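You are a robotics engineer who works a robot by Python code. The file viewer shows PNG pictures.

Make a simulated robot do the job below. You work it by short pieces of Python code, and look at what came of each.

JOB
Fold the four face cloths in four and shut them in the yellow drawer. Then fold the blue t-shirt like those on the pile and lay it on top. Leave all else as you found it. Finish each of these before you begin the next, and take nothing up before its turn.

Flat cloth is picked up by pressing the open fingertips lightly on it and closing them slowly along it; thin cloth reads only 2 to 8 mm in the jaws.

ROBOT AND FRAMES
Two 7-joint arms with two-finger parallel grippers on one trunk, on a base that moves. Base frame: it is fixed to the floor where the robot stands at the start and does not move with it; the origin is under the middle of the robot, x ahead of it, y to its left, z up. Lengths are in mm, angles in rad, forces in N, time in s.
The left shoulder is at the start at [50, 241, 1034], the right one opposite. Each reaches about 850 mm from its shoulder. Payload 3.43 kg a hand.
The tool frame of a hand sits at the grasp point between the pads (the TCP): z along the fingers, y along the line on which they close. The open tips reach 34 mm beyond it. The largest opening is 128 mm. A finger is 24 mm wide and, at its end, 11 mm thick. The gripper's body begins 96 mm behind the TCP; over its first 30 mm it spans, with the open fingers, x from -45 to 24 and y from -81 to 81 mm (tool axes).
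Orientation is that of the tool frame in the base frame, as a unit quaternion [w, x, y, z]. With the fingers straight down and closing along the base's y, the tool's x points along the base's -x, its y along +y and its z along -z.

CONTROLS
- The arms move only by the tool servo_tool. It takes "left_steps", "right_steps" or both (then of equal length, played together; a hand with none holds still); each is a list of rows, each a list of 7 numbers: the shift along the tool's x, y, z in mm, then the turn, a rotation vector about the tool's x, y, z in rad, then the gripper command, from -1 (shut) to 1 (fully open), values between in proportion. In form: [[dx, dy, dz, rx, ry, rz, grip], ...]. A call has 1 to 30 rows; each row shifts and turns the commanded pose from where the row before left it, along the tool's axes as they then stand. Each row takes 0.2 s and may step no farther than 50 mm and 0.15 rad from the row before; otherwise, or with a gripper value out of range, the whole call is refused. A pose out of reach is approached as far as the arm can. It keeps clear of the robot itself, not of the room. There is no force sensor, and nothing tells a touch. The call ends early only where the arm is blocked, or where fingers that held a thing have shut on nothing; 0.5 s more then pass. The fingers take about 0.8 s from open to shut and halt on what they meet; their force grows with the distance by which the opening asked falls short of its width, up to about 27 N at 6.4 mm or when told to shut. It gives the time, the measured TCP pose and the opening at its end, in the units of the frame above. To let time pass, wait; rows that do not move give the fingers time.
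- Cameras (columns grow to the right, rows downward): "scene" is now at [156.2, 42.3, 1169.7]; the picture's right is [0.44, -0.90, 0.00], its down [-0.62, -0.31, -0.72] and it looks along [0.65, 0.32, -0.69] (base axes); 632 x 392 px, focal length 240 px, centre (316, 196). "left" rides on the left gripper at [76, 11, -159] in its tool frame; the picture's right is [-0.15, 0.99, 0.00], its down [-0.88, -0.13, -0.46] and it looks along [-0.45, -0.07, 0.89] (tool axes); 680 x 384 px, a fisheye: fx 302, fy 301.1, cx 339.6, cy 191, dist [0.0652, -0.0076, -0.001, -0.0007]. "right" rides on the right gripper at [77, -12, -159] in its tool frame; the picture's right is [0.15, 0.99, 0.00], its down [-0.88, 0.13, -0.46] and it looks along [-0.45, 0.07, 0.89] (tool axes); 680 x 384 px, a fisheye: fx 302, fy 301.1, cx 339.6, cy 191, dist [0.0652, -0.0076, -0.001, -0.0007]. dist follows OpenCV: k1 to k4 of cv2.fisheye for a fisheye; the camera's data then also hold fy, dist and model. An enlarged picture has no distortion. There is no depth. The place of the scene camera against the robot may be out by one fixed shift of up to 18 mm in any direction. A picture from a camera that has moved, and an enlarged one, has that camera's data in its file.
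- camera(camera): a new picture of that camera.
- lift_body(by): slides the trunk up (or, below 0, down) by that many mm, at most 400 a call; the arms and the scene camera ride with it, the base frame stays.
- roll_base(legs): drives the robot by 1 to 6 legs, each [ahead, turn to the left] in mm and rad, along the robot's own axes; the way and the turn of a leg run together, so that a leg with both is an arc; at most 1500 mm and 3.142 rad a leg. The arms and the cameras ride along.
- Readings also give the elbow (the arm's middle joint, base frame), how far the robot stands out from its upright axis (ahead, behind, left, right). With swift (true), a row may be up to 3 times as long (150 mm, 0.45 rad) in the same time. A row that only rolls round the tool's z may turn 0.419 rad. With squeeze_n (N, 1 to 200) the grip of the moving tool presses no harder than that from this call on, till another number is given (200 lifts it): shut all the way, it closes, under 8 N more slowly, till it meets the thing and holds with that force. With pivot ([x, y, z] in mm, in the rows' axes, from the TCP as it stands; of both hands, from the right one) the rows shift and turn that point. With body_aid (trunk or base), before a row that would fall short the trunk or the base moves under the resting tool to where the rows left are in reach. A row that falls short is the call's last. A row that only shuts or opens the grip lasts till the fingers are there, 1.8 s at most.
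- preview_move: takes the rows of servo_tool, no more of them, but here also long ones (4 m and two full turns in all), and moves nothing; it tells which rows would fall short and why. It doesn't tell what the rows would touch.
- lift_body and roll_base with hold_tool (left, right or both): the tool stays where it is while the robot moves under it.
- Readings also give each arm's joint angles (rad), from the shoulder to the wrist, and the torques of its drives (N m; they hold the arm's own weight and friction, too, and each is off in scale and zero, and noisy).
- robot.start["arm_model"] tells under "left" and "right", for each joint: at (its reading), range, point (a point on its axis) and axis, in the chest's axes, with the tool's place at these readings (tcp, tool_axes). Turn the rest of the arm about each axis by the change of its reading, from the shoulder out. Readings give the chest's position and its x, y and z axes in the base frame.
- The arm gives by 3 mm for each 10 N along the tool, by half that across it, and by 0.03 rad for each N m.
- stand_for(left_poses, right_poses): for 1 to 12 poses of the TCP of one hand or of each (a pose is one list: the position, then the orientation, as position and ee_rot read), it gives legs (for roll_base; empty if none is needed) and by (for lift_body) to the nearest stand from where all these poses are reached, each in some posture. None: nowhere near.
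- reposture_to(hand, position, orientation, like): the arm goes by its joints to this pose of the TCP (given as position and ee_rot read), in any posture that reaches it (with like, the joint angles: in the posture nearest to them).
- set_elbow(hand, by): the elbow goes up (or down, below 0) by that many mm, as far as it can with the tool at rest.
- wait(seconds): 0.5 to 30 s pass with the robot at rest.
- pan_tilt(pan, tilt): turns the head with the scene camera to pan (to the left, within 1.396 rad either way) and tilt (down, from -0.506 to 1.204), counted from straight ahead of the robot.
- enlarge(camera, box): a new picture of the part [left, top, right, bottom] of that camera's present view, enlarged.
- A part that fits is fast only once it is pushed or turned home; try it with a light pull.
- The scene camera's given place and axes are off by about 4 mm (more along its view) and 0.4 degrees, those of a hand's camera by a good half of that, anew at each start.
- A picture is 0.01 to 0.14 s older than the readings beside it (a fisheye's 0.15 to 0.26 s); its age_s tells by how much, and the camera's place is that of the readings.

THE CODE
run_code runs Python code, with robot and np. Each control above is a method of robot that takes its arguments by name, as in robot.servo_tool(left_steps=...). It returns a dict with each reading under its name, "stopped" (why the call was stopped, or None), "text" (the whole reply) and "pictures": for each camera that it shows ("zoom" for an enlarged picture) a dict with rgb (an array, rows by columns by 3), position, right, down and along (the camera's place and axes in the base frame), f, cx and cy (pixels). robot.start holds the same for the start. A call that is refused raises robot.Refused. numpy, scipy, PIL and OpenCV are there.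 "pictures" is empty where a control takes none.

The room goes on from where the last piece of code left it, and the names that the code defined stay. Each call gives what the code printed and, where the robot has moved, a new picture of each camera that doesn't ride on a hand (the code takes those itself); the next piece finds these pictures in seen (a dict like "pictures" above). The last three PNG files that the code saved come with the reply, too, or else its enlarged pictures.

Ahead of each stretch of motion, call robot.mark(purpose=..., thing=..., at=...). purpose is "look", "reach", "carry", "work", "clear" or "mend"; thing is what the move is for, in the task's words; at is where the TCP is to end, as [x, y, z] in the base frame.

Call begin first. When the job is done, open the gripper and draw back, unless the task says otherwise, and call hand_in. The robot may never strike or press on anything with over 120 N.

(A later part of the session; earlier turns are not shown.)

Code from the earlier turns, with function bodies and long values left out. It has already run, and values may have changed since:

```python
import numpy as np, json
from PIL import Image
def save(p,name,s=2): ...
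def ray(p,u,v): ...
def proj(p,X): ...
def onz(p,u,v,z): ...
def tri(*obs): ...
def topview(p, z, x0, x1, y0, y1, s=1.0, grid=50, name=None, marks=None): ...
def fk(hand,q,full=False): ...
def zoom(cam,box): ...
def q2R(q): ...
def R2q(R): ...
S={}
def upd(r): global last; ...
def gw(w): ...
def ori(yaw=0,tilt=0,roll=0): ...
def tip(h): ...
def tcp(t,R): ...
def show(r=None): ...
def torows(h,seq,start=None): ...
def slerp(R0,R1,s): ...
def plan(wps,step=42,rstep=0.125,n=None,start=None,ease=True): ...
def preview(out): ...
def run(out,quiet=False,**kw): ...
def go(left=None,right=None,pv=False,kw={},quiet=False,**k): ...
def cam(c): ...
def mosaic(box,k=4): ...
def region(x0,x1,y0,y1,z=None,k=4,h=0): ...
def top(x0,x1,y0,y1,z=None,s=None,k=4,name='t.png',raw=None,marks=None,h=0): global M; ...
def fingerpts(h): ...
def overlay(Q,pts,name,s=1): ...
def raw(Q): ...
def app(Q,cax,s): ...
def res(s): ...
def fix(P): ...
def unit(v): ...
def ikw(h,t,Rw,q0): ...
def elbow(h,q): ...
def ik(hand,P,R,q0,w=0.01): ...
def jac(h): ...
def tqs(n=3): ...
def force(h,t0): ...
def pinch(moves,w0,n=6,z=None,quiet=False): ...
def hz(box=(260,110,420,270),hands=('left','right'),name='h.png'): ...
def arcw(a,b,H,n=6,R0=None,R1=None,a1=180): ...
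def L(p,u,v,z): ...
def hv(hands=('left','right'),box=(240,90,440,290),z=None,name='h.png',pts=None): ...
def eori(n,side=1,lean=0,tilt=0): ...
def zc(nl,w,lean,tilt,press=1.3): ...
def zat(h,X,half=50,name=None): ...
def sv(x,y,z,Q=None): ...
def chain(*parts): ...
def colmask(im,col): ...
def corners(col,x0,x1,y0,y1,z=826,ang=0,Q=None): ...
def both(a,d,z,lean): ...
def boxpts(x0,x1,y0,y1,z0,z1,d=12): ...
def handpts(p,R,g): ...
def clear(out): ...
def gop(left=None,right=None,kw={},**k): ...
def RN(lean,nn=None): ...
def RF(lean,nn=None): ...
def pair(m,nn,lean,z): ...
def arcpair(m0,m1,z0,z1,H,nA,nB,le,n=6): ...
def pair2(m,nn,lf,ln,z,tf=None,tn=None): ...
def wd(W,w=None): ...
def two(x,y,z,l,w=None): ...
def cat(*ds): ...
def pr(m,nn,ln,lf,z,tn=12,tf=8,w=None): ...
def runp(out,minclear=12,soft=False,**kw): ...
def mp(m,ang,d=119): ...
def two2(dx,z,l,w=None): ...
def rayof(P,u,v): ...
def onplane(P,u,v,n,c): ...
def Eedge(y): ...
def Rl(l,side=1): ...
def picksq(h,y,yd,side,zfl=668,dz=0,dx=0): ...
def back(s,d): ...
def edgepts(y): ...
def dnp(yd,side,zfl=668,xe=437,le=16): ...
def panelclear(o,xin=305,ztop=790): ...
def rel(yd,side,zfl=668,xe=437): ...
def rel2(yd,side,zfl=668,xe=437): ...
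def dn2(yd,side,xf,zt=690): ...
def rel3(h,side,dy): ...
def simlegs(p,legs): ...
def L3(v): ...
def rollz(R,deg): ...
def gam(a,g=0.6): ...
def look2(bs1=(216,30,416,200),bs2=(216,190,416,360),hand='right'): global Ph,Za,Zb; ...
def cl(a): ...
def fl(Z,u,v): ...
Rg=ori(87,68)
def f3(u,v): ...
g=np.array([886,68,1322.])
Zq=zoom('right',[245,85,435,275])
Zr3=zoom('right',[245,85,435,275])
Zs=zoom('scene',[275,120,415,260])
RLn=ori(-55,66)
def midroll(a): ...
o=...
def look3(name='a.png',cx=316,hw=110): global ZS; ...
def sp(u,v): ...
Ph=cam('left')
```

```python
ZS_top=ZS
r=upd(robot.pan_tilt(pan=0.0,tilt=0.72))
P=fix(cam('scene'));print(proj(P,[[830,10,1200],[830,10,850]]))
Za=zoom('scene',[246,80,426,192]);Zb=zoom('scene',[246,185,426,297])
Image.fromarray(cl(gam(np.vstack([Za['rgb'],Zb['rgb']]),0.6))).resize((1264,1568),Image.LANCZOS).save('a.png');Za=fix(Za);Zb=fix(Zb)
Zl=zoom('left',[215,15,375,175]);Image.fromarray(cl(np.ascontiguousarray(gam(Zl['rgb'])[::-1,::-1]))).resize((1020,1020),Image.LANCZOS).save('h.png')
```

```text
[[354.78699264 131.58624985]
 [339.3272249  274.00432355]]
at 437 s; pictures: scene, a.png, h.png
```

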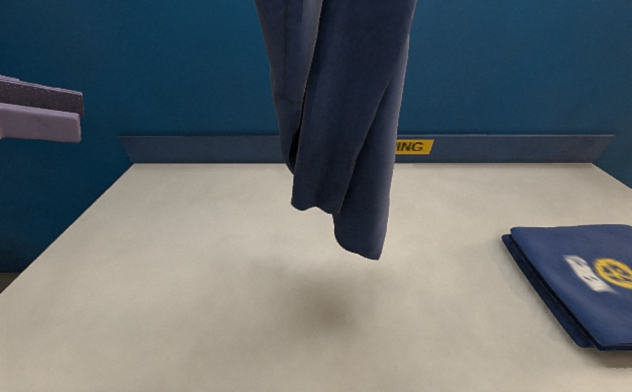

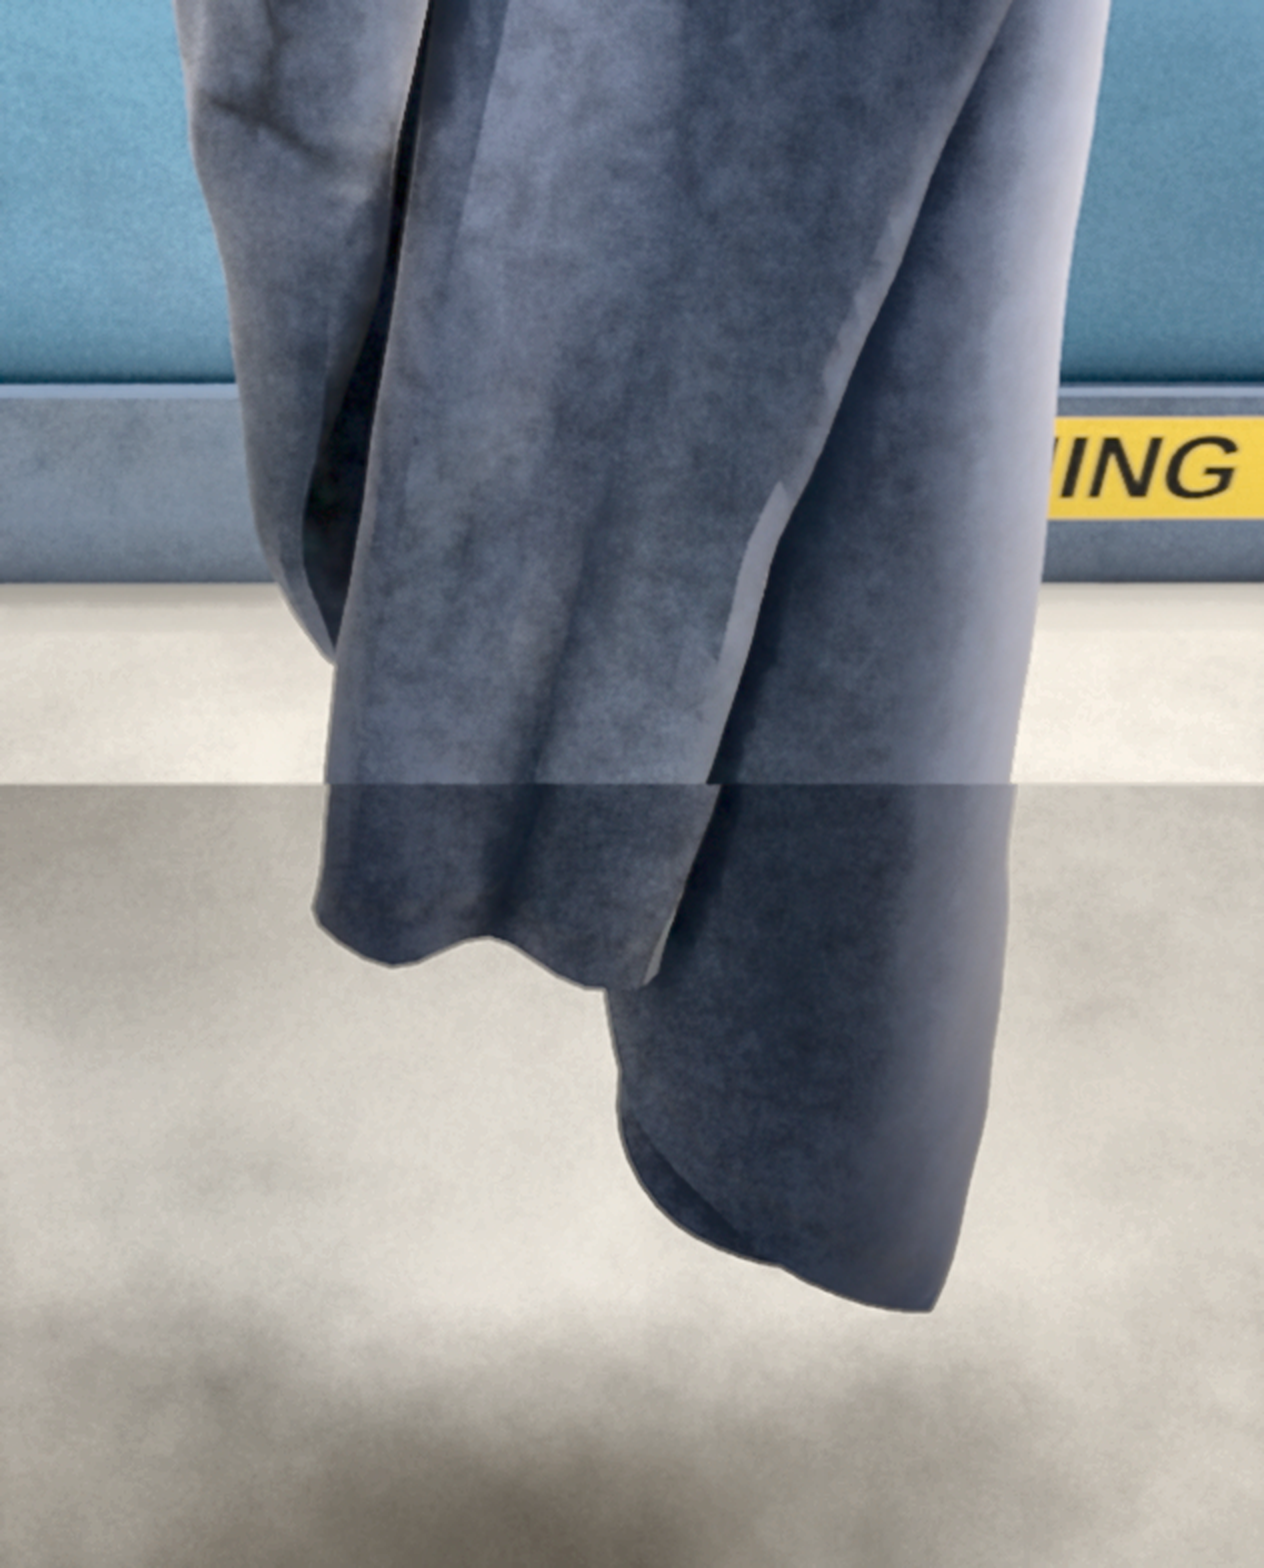

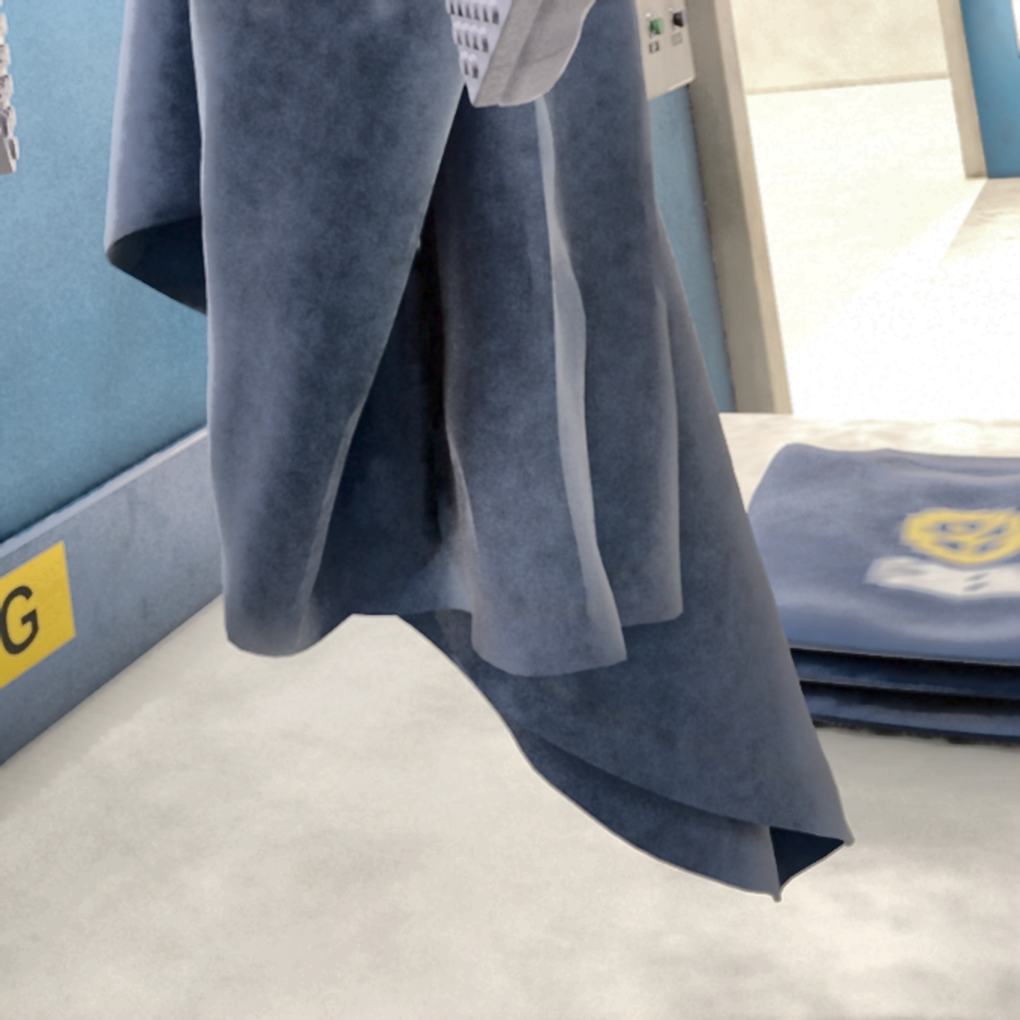

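```python
def fL(u,v,Z=None): return fl(Z or Zl,u/1.5,v/1.5)
print('lowest',tri(fL(780,898),(Zb,935/2,(1310-784)/2)),tri(fL(852,840),(Zb,935/2,(1310-784)/2)))
print('cuff',tri(fL(625,658),(Zb,392/2,(966-784)/2)),tri(fL(682,612),(Zb,620/2,(988-784)/2)),tri(fL(228,635),(Za,333/2,662/2)))
Zl2=zoom('left',[270,120,390,260]);Image.fromarray(cl(np.ascontiguousarray(gam(Zl2['rgb'])[::-1,::-1]))).resize((1020,1020),Image.LANCZOS).save('h.png')
o_,d_=ray(*fL(106,255));print([(o_+s*d_).round() for s in (450,500,550)])
print([onplane(Za,262/2,125/2,[1,0,0],x).round() for x in (790,820,850)])
```

```text
lowest (array([809.8, -61.7, 944.6]), [4.1, 4.1]) (array([784.9, -52.3, 974.4]), [0.3, 0.3])
cuff (array([ 796.5,   83.2, 1085. ]), [0.9, 0.9]) (array([ 798.5,   32.6, 1076.3]), [0.3, 0.3]) (array([ 894.2,  105.8, 1087.6]), [4.6, 4.6])
[array([ 916.,  111., 1193.]), array([ 946.,   71., 1186.]), array([ 976.,   32., 1178.])]
[array([ 790.,   95., 1257.]), array([ 820.,  100., 1247.]), array([ 850.,  104., 1237.])]
at 437 s; pictures: h.png
```

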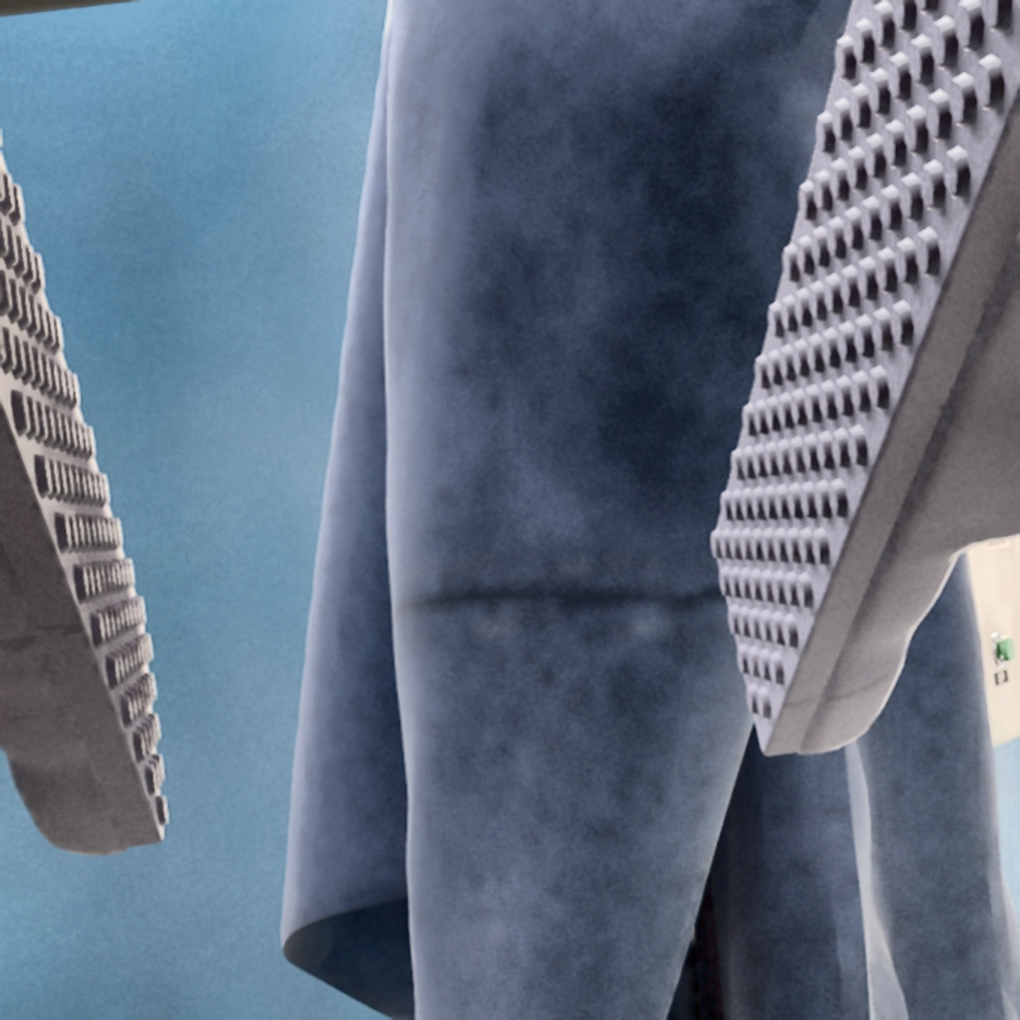

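```python
robot.mark(purpose='reach',thing='blue t-shirt',at=[860,110,1175])
RgL=ori(-32,66)
gop(right=[((895,0,1475),ori(50,58),None)],left=[((785,185,1200),RgL,54)],step=26,rstep=0.09)
r=upd(robot.wait(seconds=0.6))
Zl2=zoom('left',[245,85,435,275]);Image.fromarray(cl(np.ascontiguousarray(gam(Zl2['rgb'])[::-1,::-1]))).resize((1020,1020),Image.LANCZOS).save('h.png')
Za=zat('scene',np.array([870,105,1160.]),50);Image.fromarray(cl(gam(Za['rgb']))).resize((1264,784),Image.LANCZOS).save('a.png')
```

```text
NOT RUN: left hand would fall short: row 4, 5, 6 (row 4: joint 4 at its end (1 is at the shoulder); short by 10.0 mm and 0.035 rad; the last pose is in reach with the trunk moved by -100.0 mm; with body_aid the robot looks for a place from which the rows are in reach) clear (310, 5, 1179)
Traceback (most recent call last):
  File "code153", line 3, in <module>
    gop(right=[((895,0,1475),ori(50,58),None)],left=[((785,185,1200),RgL,54)],step=26,rstep=0.09)
    ~~~^^^^^^^^^^^^^^^^^^^^^^^^^^^^^^^^^^^^^^^^^^^^^^^^^^^^^^^^^^^^^^^^^^^^^^^^^^^^^^^^^^^^^^^^^^
  File "code57", line 22, in gop
    return runp(plan({h:v for h,v in(('left',left),('right',right)) if v},**k),**kw)
  File "code85", line 7, in runp
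    raise RuntimeError('not run')
RuntimeError: not run
at 437 s; pictures: scene
```

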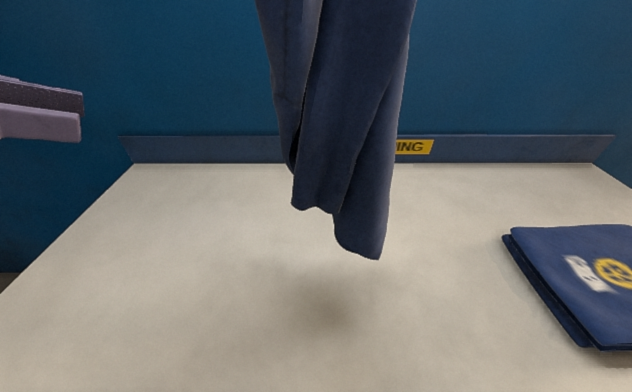

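```python
RgL=ori(-36,58)
gop(right=[((905,-5,1475),ori(48,58),None)],left=[((812,165,1215),RgL,54)],step=26,rstep=0.09)
r=upd(robot.wait(seconds=0.6))
Zl2=zoom('left',[245,85,435,275]);Image.fromarray(cl(np.ascontiguousarray(gam(Zl2['rgb'])[::-1,::-1]))).resize((1020,1020),Image.LANCZOS).save('h.png')
Za=zat('scene',np.array([870,105,1160.]),50);Image.fromarray(cl(gam(Za['rgb']))).resize((1264,784),Image.LANCZOS).save('a.png')
```

```text
clear (286, 6, 1223)
t 438.6 stopped None base [369.2, 48.4, 0.024] chest z 1220.7
  left tip [ 811.6  164.6 1214.9] z [ 0.69 -0.5  -0.53] y [0.59 0.81 0.  ] w 53.6 el [ 547.  568. 1248.] q [ 1.7   1.15 -1.09  2.42  1.41 -1.13  0.75]
  right tip [ 904.2   -4.2 1474.9] z [ 0.57  0.63 -0.53] y [-0.74  0.67  0.  ] w 5.3 el [ 605. -349. 1422.] q [ 2.43  0.61 -1.52  1.28  2.1  -1.24  0.09]
  rows 7 err {'left': array([-0.5, -0.4, -0.1]), 'right': array([-0.8,  0.8, -0. ])}
at 441 s; pictures: scene, h.png, a.png
```

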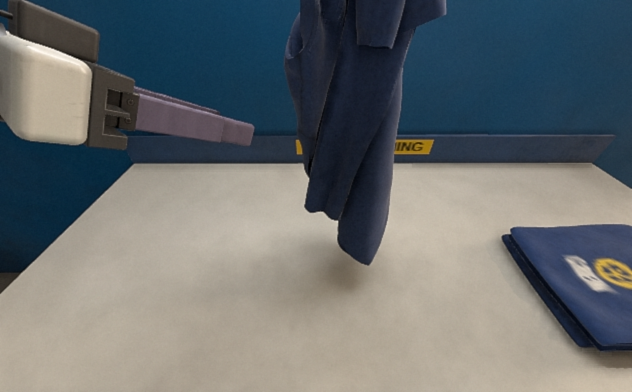

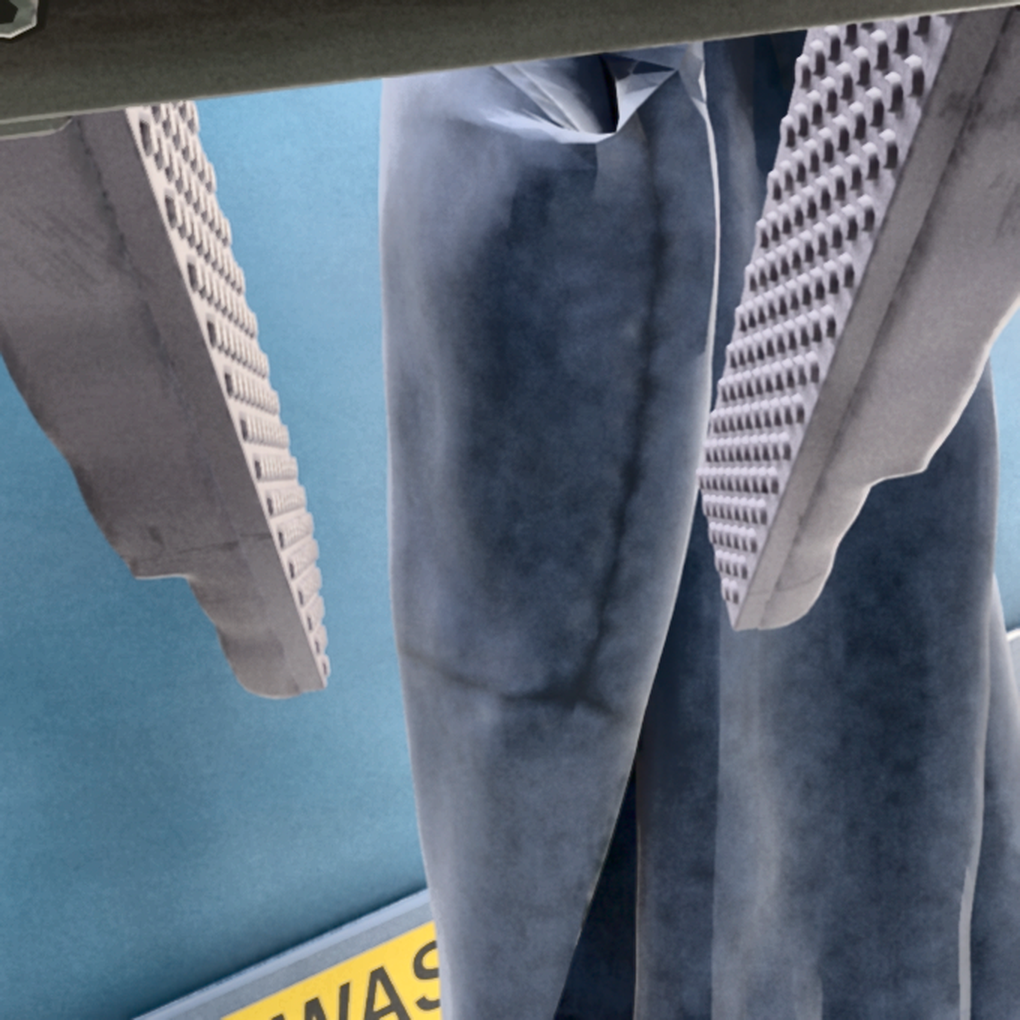

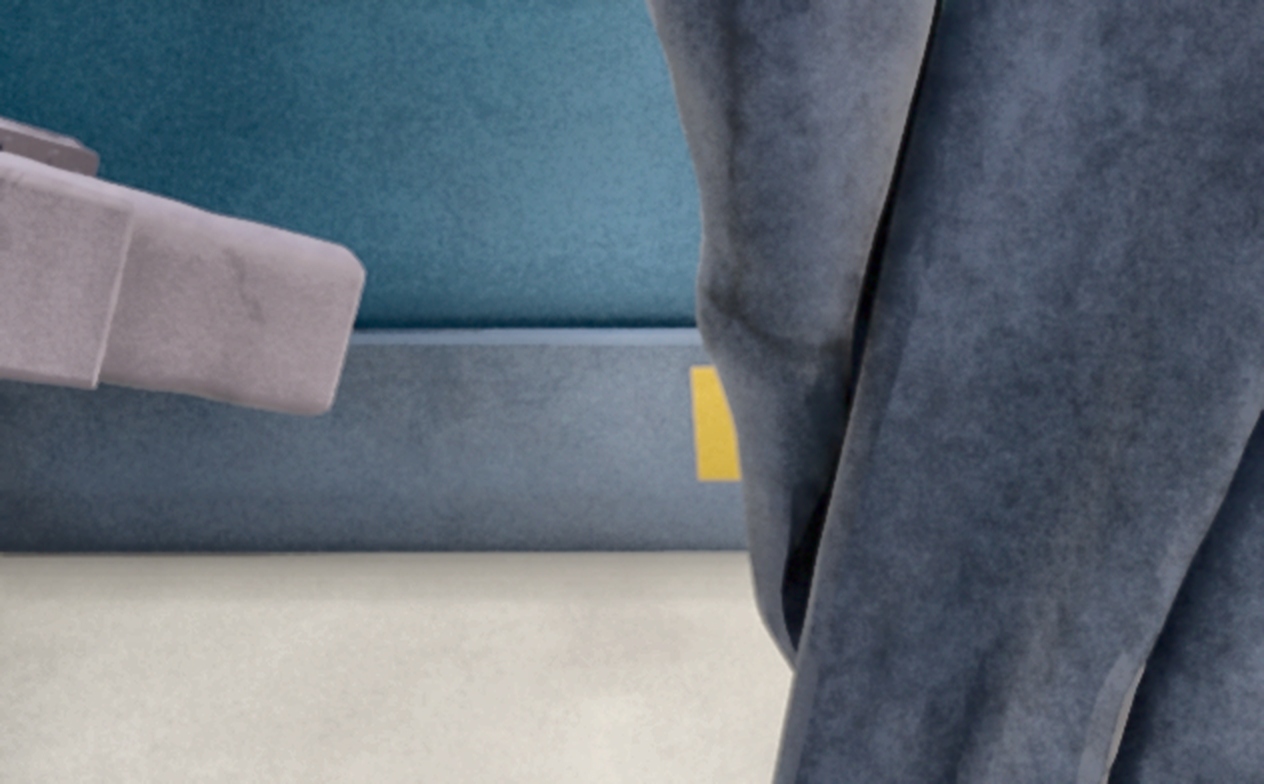

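```python
J,res=tri(fL(580,700,Zl2),(Za,724/2,305/2));print(J,res)
for u,v in [(400,650),(645,700),(690,540),(620,540)]:
    print((u,v),[onplane(*fL(u,v,Zl2),[np.cos(-.63),np.sin(-.63),0],J@[np.cos(-.63),np.sin(-.63),0]+d).round() for d in (0,30,60)])
print('back side',[onplane(Za,850/2,345/2,[1,0,0],x).round() for x in (890,910,930)], [onplane(Za,698/2,295/2,[1,0,0],x).round() for x in (900,930,960)])
```

```text
[ 886.7   88.1 1170.7] [0.5, 0.5]
(400, 650) [array([ 908.,  117., 1186.]), array([ 932.,  100., 1180.]), array([ 957.,   82., 1173.])]
(645, 700) [array([ 879.,   77., 1168.]), array([ 900.,   56., 1160.]), array([ 922.,   35., 1152.])]
(690, 540) [array([ 871.,   66., 1200.]), array([ 892.,   44., 1195.]), array([ 913.,   22., 1190.])]
(620, 540) [array([ 879.,   78., 1202.]), array([ 901.,   57., 1198.]), array([ 923.,   36., 1193.])]
back side [array([ 890.,   63., 1161.]), array([ 910.,   63., 1151.]), array([ 930.,   64., 1140.])] [array([ 900.,   95., 1167.]), array([ 930.,   98., 1152.]), array([ 960.,  102., 1138.])]
at 441 s; pictures: none, as the robot has not moved
```

```python
RgL=ori(-26,60);zl=RgL[:,2]
g=J+[-2,-3,4]+29*zl
gop(left=[(g-52*zl,RgL,52),(g,RgL,50)],step=22,rstep=0.09)
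Zq=zoom('left',[245,85,435,275])
pinch({'left':[0,0,0]},50,n=5)
Zr3=zoom('left',[245,85,435,275]);Image.fromarray(cl(np.ascontiguousarray(gam(np.hstack([Zq['rgb'][::-1,::-1],Zr3['rgb'][::-1,::-1]]))))).save('h.png')
```

```text
clear (220, 6, 1161)
t 443.1 stopped None base [369.2, 48.5, 0.024] chest z 1220.7
  left tip [ 906.7   74.4 1159.2] z [ 0.77 -0.38 -0.51] y [0.44 0.9  0.  ] w 50.6 el [ 665.  471. 1242.] q [ 1.64  0.66 -1.37  2.2   0.83 -1.24  1.16]
  right tip [ 903.8   -4.5 1474.9] z [ 0.57  0.63 -0.53] y [-0.74  0.67  0.  ] w 5.3 el [ 605. -350. 1422.] q [ 2.43  0.61 -1.52  1.28  2.1  -1.24  0.09]
  rows 8 err {'left': array([-0.4,  0.3, -0.8])}
t 446.8 stopped None base [369.2, 48.5, 0.024] chest z 1220.7
  left tip [ 906.7   74.4 1159.3] z [ 0.77 -0.38 -0.51] y [0.44 0.9  0.  ] w 3.0 el [ 665.  471. 1242.] q [ 1.64  0.66 -1.37  2.2   0.83 -1.24  1.15]
  right tip [ 904.    -4.7 1474.8] z [ 0.57  0.63 -0.53] y [-0.74  0.67  0.  ] w 5.3 el [ 605. -350. 1422.] q [ 2.43  0.61 -1.52  1.28  2.1  -1.24  0.09]
  rows 7 err {'left': array([0. , 0. , 0.1])}
at 447 s; pictures: scene, h.png
```

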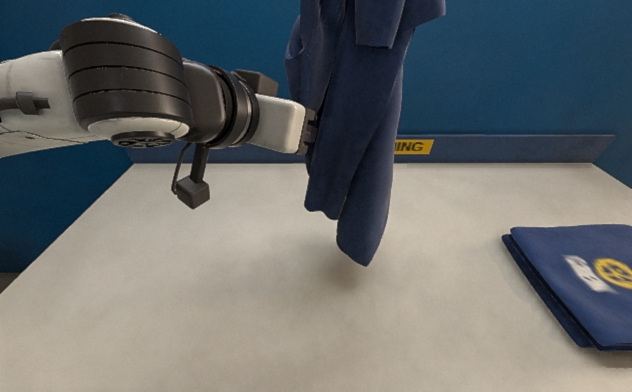

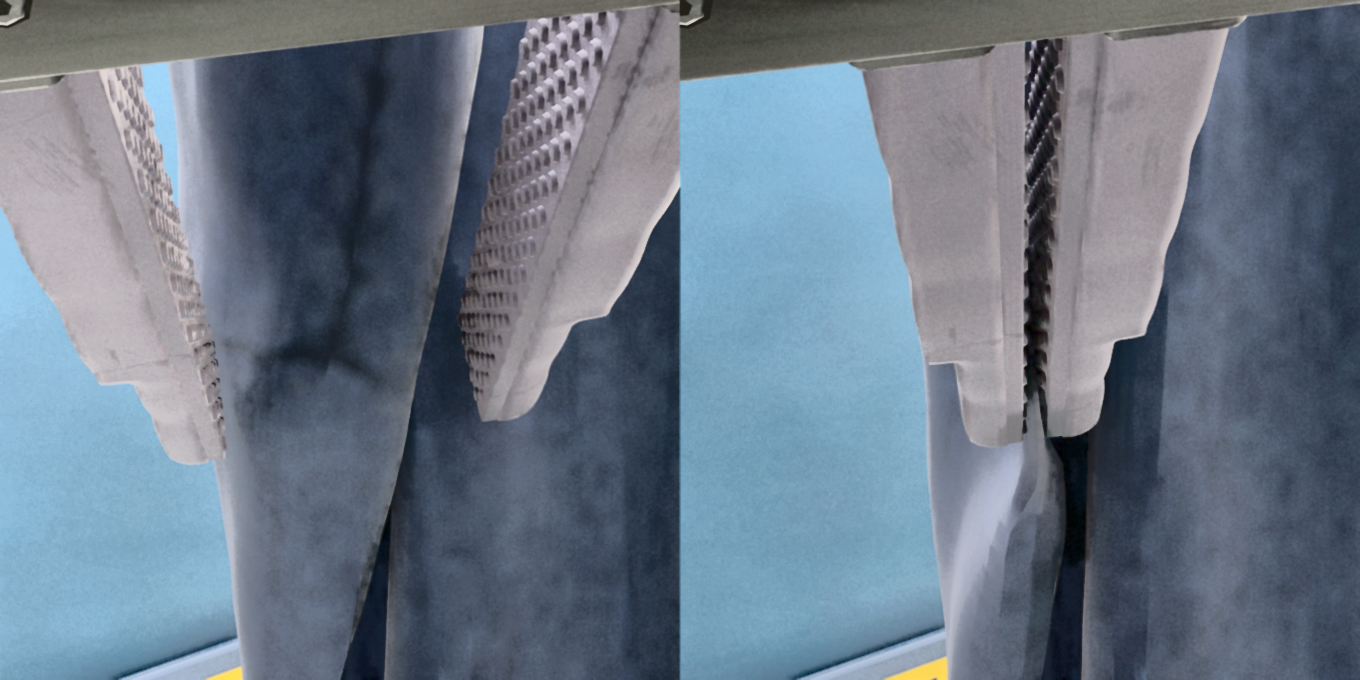

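```python
robot.mark(purpose='work',thing='blue t-shirt',at=[860,215,1460])
yc=48
o=plan({'left':[((890,150,1270),ori(-42,58),None),((865,205,1400),ori(-58,54),None),((860,yc+166,1460),ori(-62,52),None)],
        'right':[((890,-50,1478),ori(52,57),None),((868,-105,1468),ori(58,54),None),((866,yc-166,1460),ori(62,52),None)]},step=30,rstep=0.1)
print([round(np.linalg.norm((a[0]+34*a[1][:,2])-(b[0]+34*b[1][:,2]))) for a,b in zip(o['left'],o['right'])])
runp(o)
r=upd(robot.pan_tilt(pan=0.0,tilt=0.35))
P=cam('scene');Image.fromarray(cl(gam(P['rgb']))).resize((1264,784),Image.LANCZOS).save('a.png');P=fix(P)
```

```text
[318, 310, 303, 296, 291, 288, 290, 295, 303, 312, 318, 323, 328, 332]
clear (219, 0, 1177)
t 451.2 stopped None base [369.2, 48.4, 0.024] chest z 1220.4
  left tip [ 858.8  214.  1459. ] z [ 0.37 -0.69 -0.62] y [0.88 0.47 0.  ] w 3.0 el [ 618.  471. 1368.] q [ 2.15  0.66 -1.    1.09  2.03 -1.73 -0.26]
  right tip [ 866.2 -118.1 1460.7] z [ 0.37  0.69 -0.62] y [-0.88  0.47  0.  ] w 5.3 el [ 595.9 -389.  1394. ] q [ 2.37  0.76 -1.42  1.1   2.28 -1.61 -0.33]
  rows 14 err {'left': array([-1.3, -0.1, -1. ]), 'right': array([ 0.2, -0. ,  0.8])}
at 453 s; pictures: scene, a.png
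```

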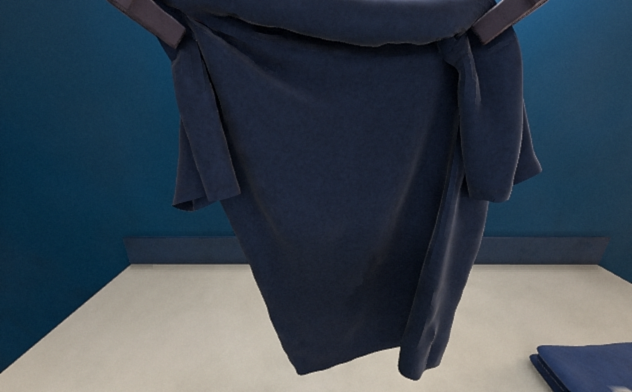

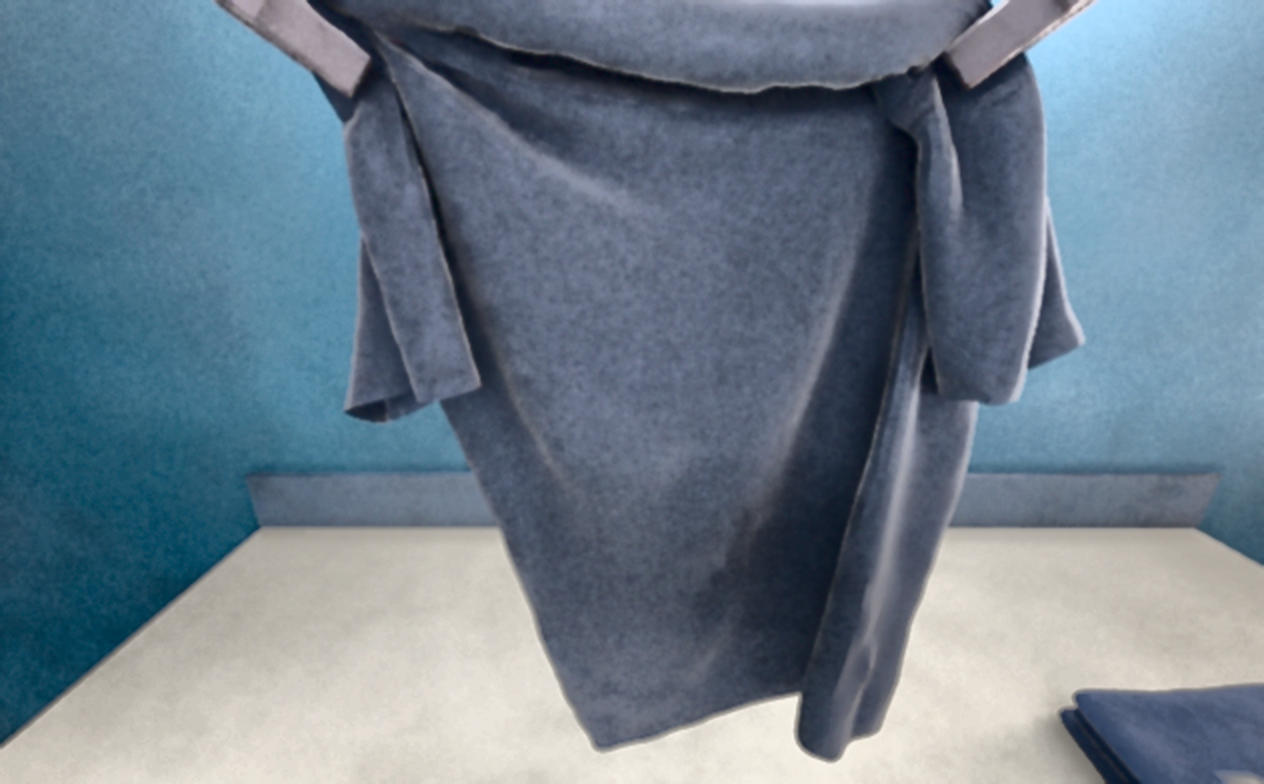

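```python
Za=zoom('scene',[150,0,560,150]);Zb=zoom('scene',[230,230,480,390])
Image.fromarray(cl(gam(np.vstack([Za['rgb'],Zb['rgb']])))).resize((1264,1568),Image.LANCZOS).save('a.png');Za=fix(Za);Zb=fix(Zb)
Pl=cam('left');Pr=cam('right')
Image.fromarray(gam(np.vstack([Pl['rgb'][::-1,::-1],Pr['rgb'][::-1,::-1]]),0.6)).resize((1360,1536),Image.LANCZOS).save('h.png')
```

```text
at 453 s; pictures: a.png, h.png
```

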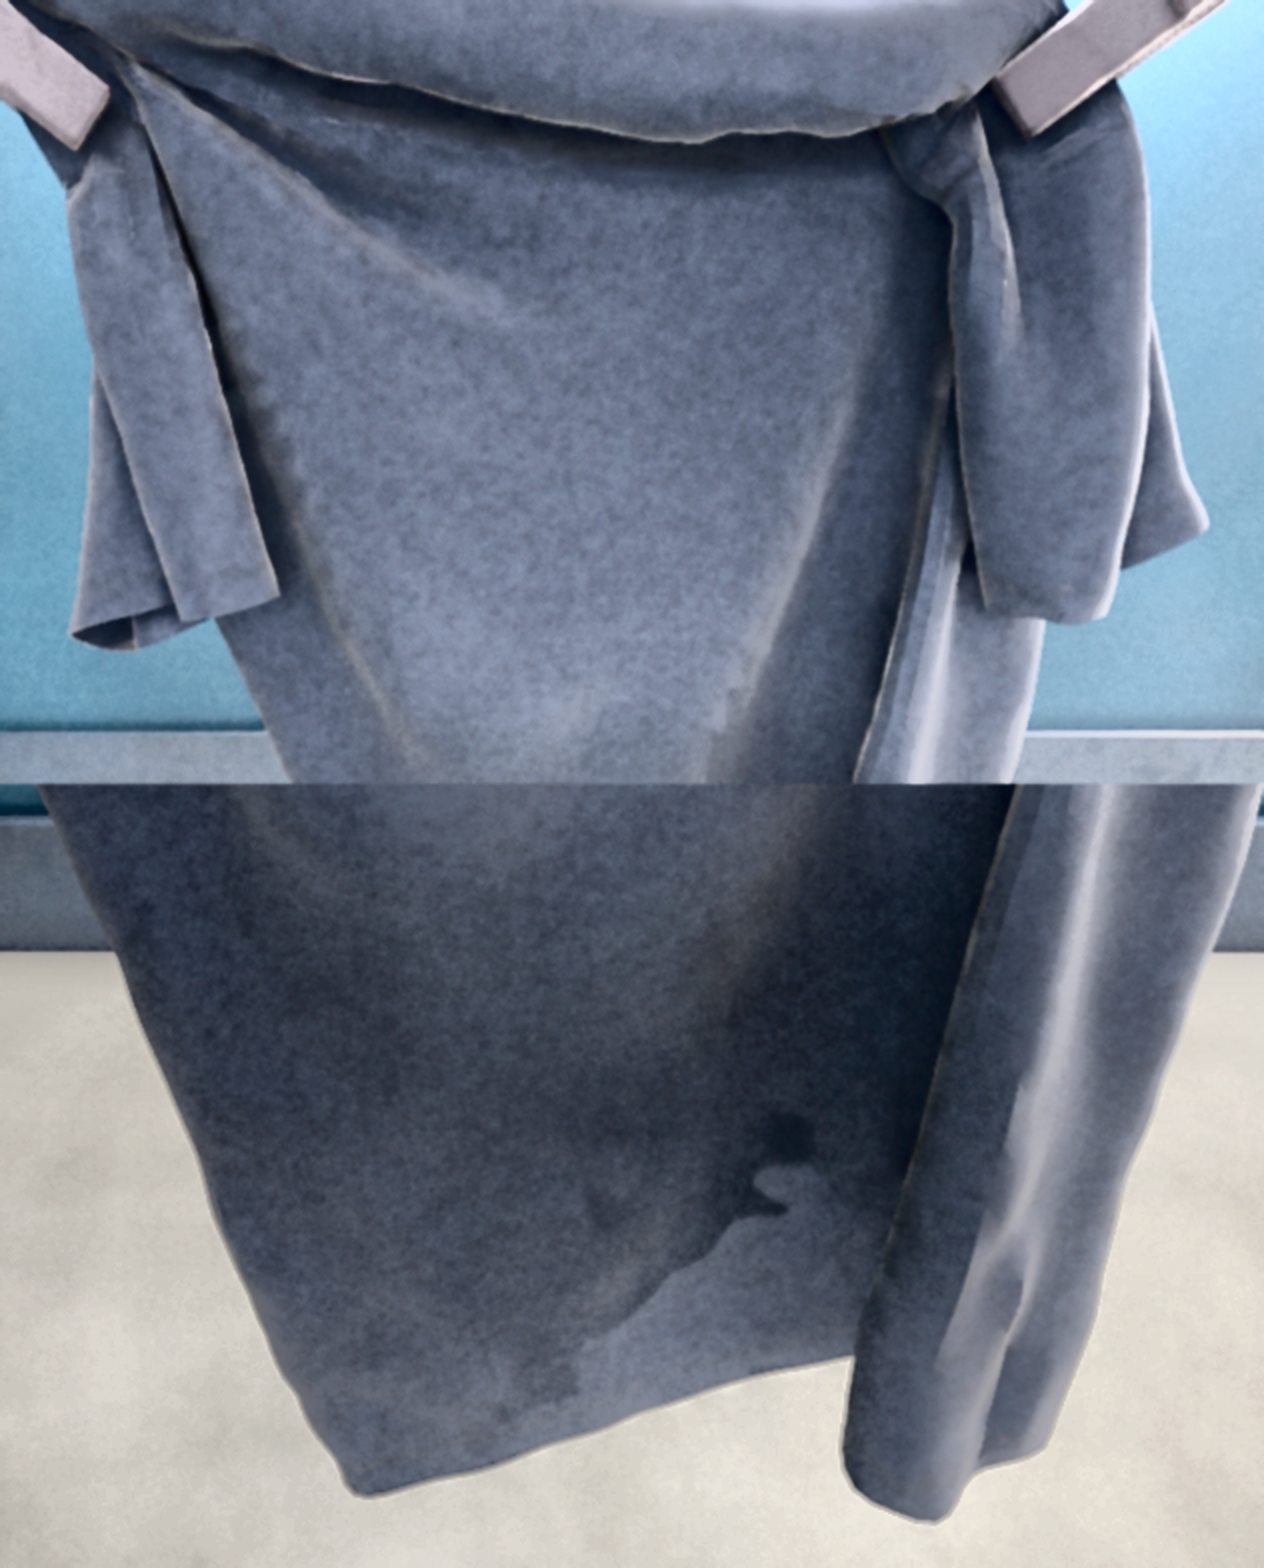

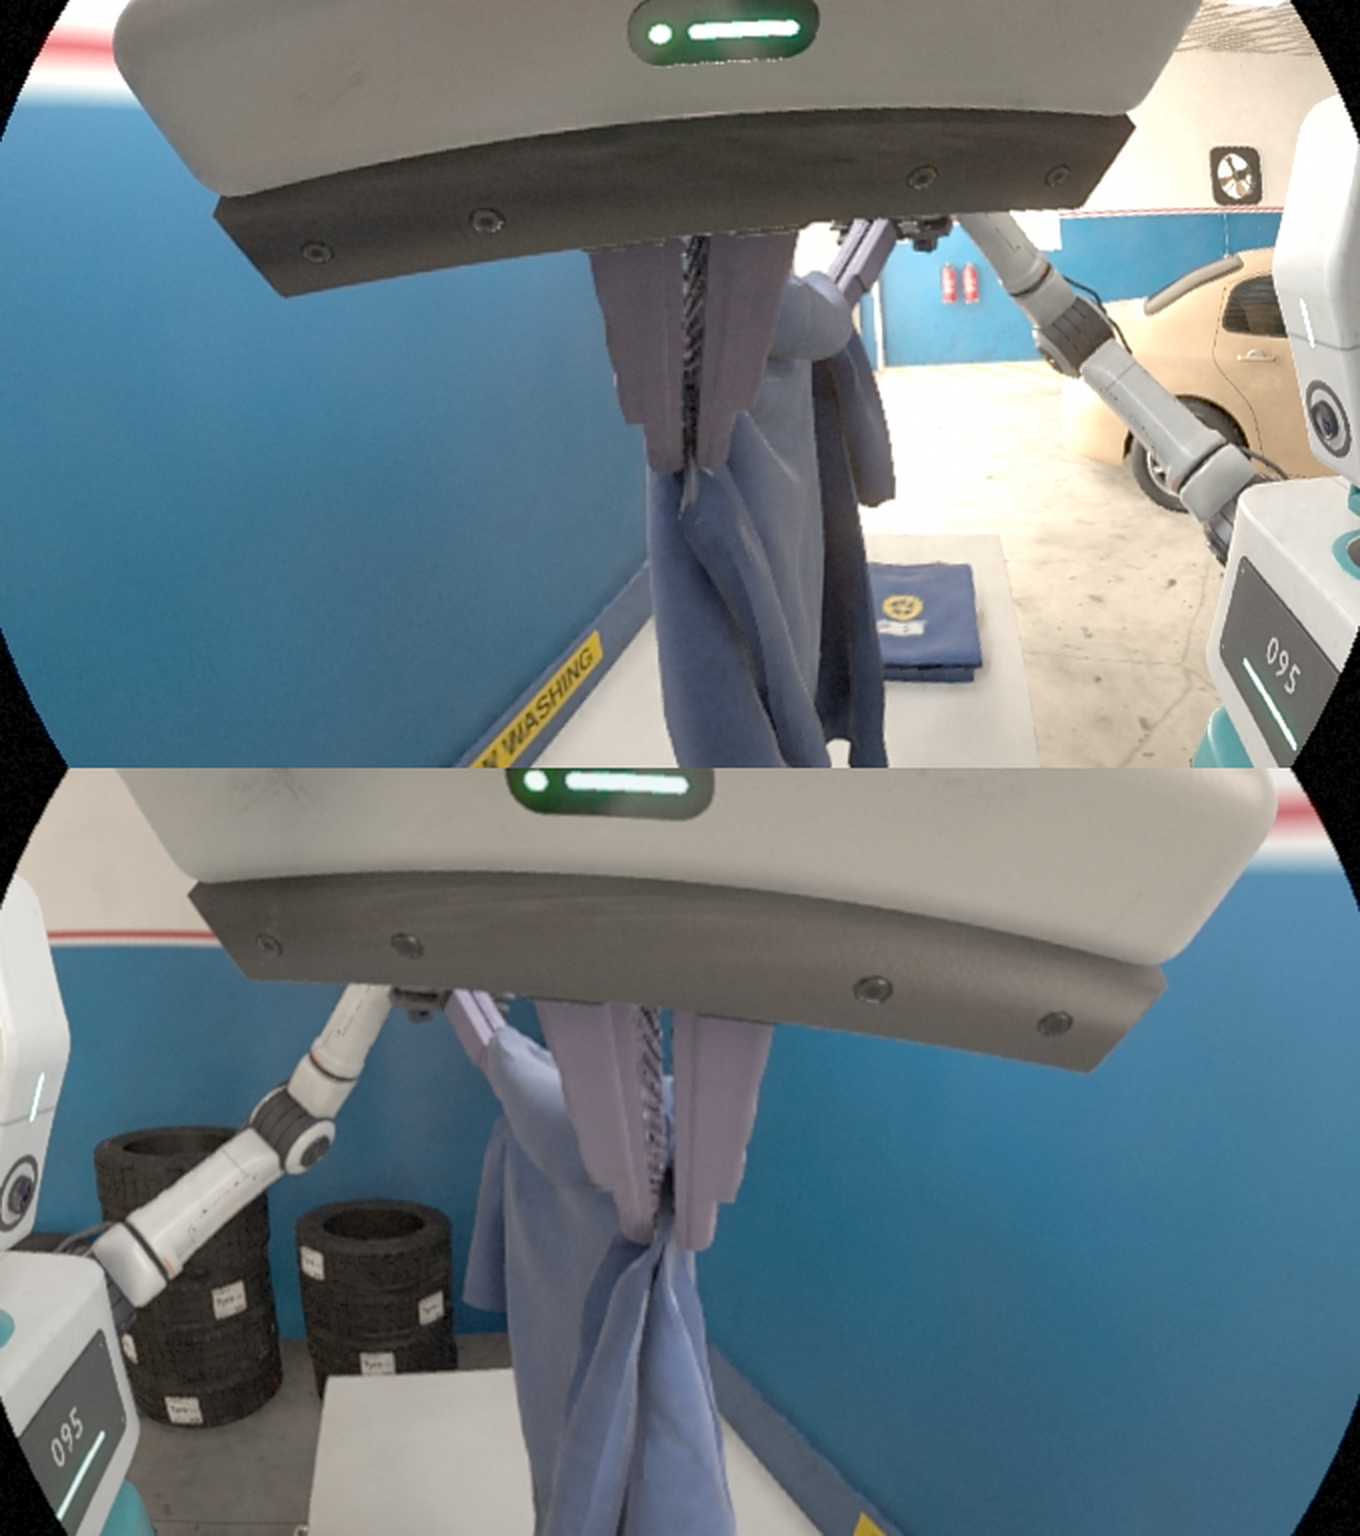

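```python
for x in (800,830,860):
    print(x,[onplane(Zb,u/2,(v-784)/2,[1,0,0],x).round() for u,v in [(365,1497),(850,1357),(930,1522),(1045,1448)]])
print([onplane(Za,u/2,v/2,[1,0,0],850).round() for u,v in [(75,633),(278,597),(1208,527),(1100,620),(690,143)]])
tl=S['left']['tq'].copy();tr_=S['right']['tq'].copy()
o=plan({'left':[((842,yc+178,1460),ori(-88,50),None)],'right':[((850,yc-178,1460),ori(88,50),None)]},step=30,rstep=0.1)
print(preview(o))
```

```text
800 [array([800.,  86., 996.]), array([ 800.,  -59., 1061.]), array([800., -91., 991.]), array([ 800., -121., 1025.])]
830 [array([830.,  90., 950.]), array([ 830.,  -72., 1023.]), array([ 830., -108.,  945.]), array([ 830., -142.,  983.])]
860 [array([860.,  94., 904.]), array([860., -85., 985.]), array([ 860., -126.,  899.]), array([ 860., -162.,  941.])]
[array([ 850.,  260., 1259.]), array([ 850.,  165., 1277.]), array([ 850., -224., 1309.]), array([ 850., -192., 1268.]), array([ 850.,   -2., 1449.])]
every row is in reach
at 453 s; pictures: scene
```

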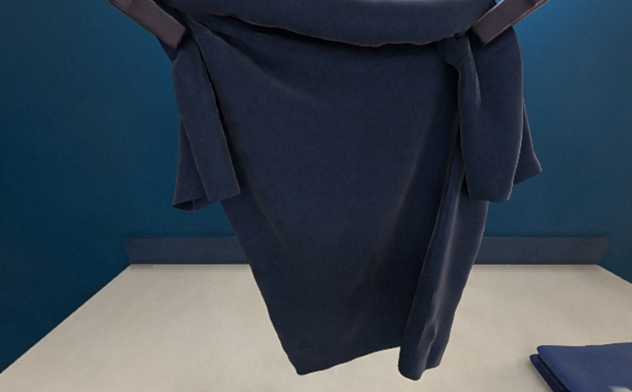

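```python
runp(o)
print(force('left',tl),force('right',tr_))
r=upd(robot.wait(seconds=0.6))
P=cam('scene');Image.fromarray(cl(gam(P['rgb']))).resize((1264,784),Image.LANCZOS).save('a.png');P=fix(P)
Pl=cam('left');Pr=cam('right')
Image.fromarray(gam(np.vstack([Pl['rgb'][::-1,::-1],Pr['rgb'][::-1,::-1]]),0.6)).resize((1020,1152),Image.LANCZOS).save('h.png')
```

```text
clear (308, 0, 1490)
t 455.9 stopped None base [369.2, 48.4, 0.024] chest z 1220.6
  left tip [ 841.5  225.  1459.1] z [ 0.03 -0.77 -0.64] y [ 1.    0.04 -0.  ] w 3.0 el [ 610.  404. 1432.] q [ 2.41  0.42 -1.89  0.43  2.86 -2.   -0.99]
  right tip [ 850.1 -129.8 1460.2] z [ 0.03  0.77 -0.64] y [-1.    0.03 -0.  ] w 5.3 el [ 628. -315. 1424.] q [ 2.38  0.48 -1.65  0.46  2.63 -2.02 -0.92]
  rows 6 err {'left': array([-0.6, -0.8, -1.1]), 'right': array([0.1, 0.1, 0.1])}
[ 0.3 -1.9 -1.4] [3.3 3.  0.8]
at 457 s; pictures: scene, a.png, h.png
```

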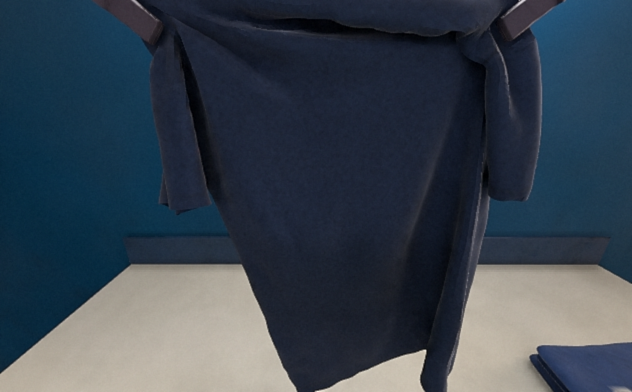

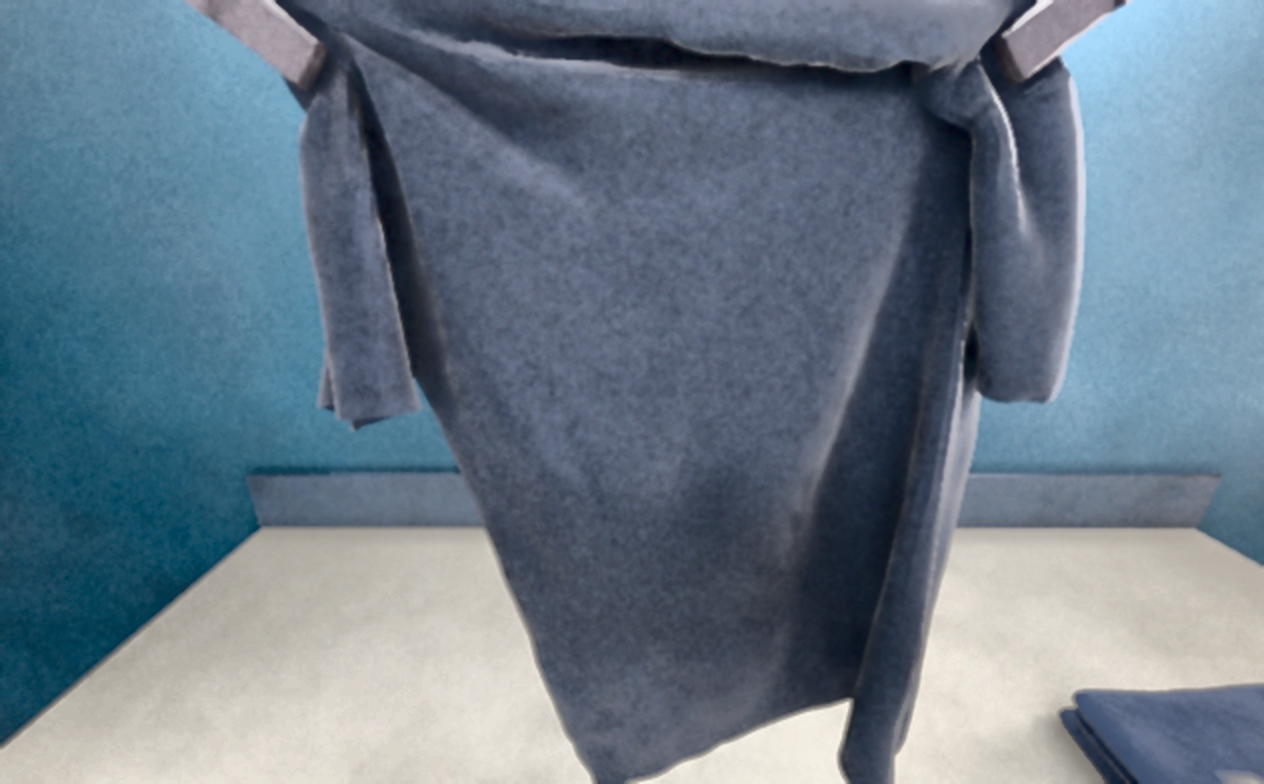

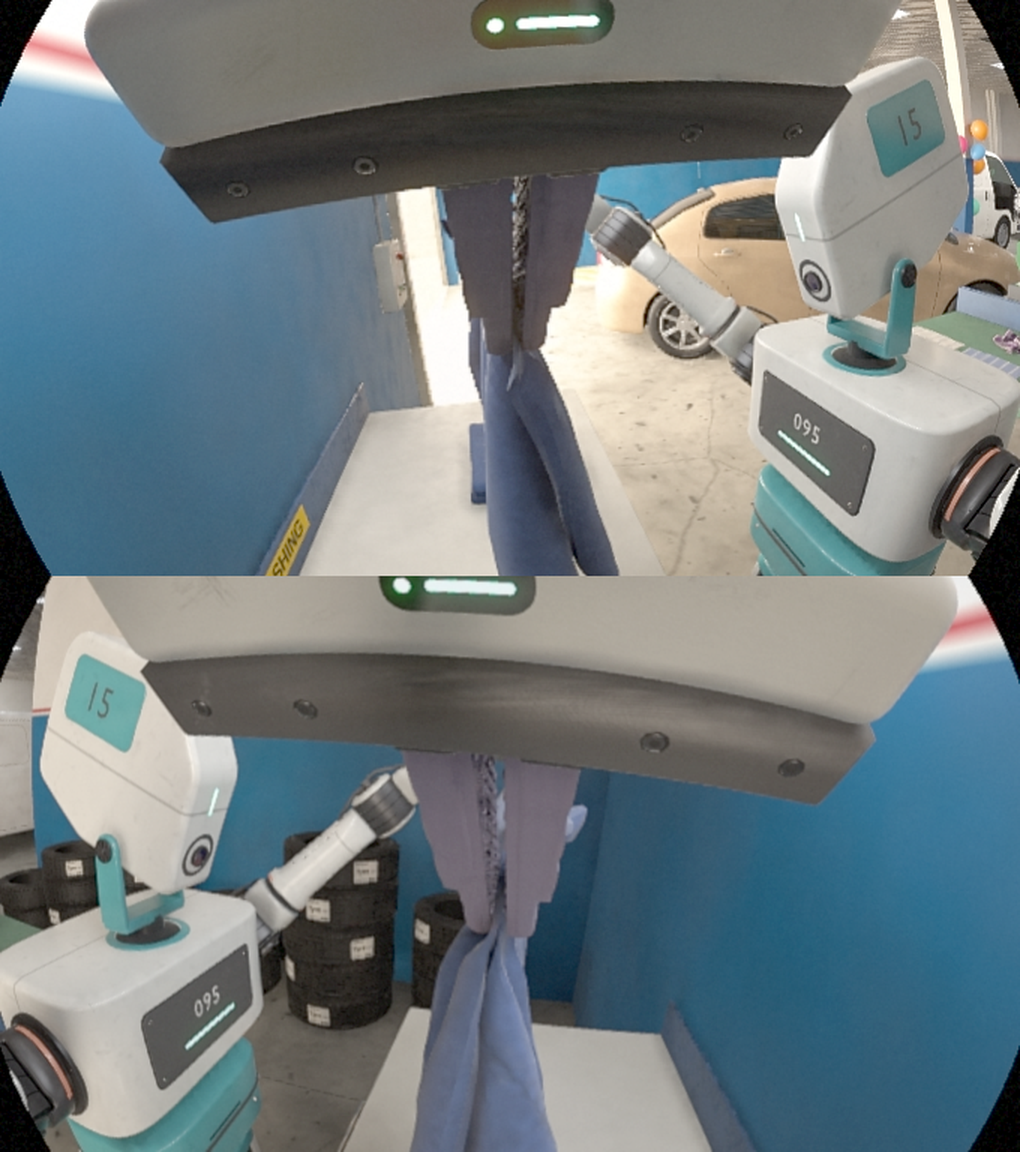

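```python
Za=zoom('right',[250,20,430,220]);Zb=zoom('left',[250,20,430,220])
Image.fromarray(cl(np.ascontiguousarray(gam(np.hstack([Za['rgb'][::-1,::-1],Zb['rgb'][::-1,::-1]]))))).save('h.png')
Zs=zoom('scene',[430,0,570,100]);Image.fromarray(cl(gam(Zs['rgb']))).resize((1264,784),Image.LANCZOS).save('a.png')
```

```text
at 457 s; pictures: h.png, a.png
```

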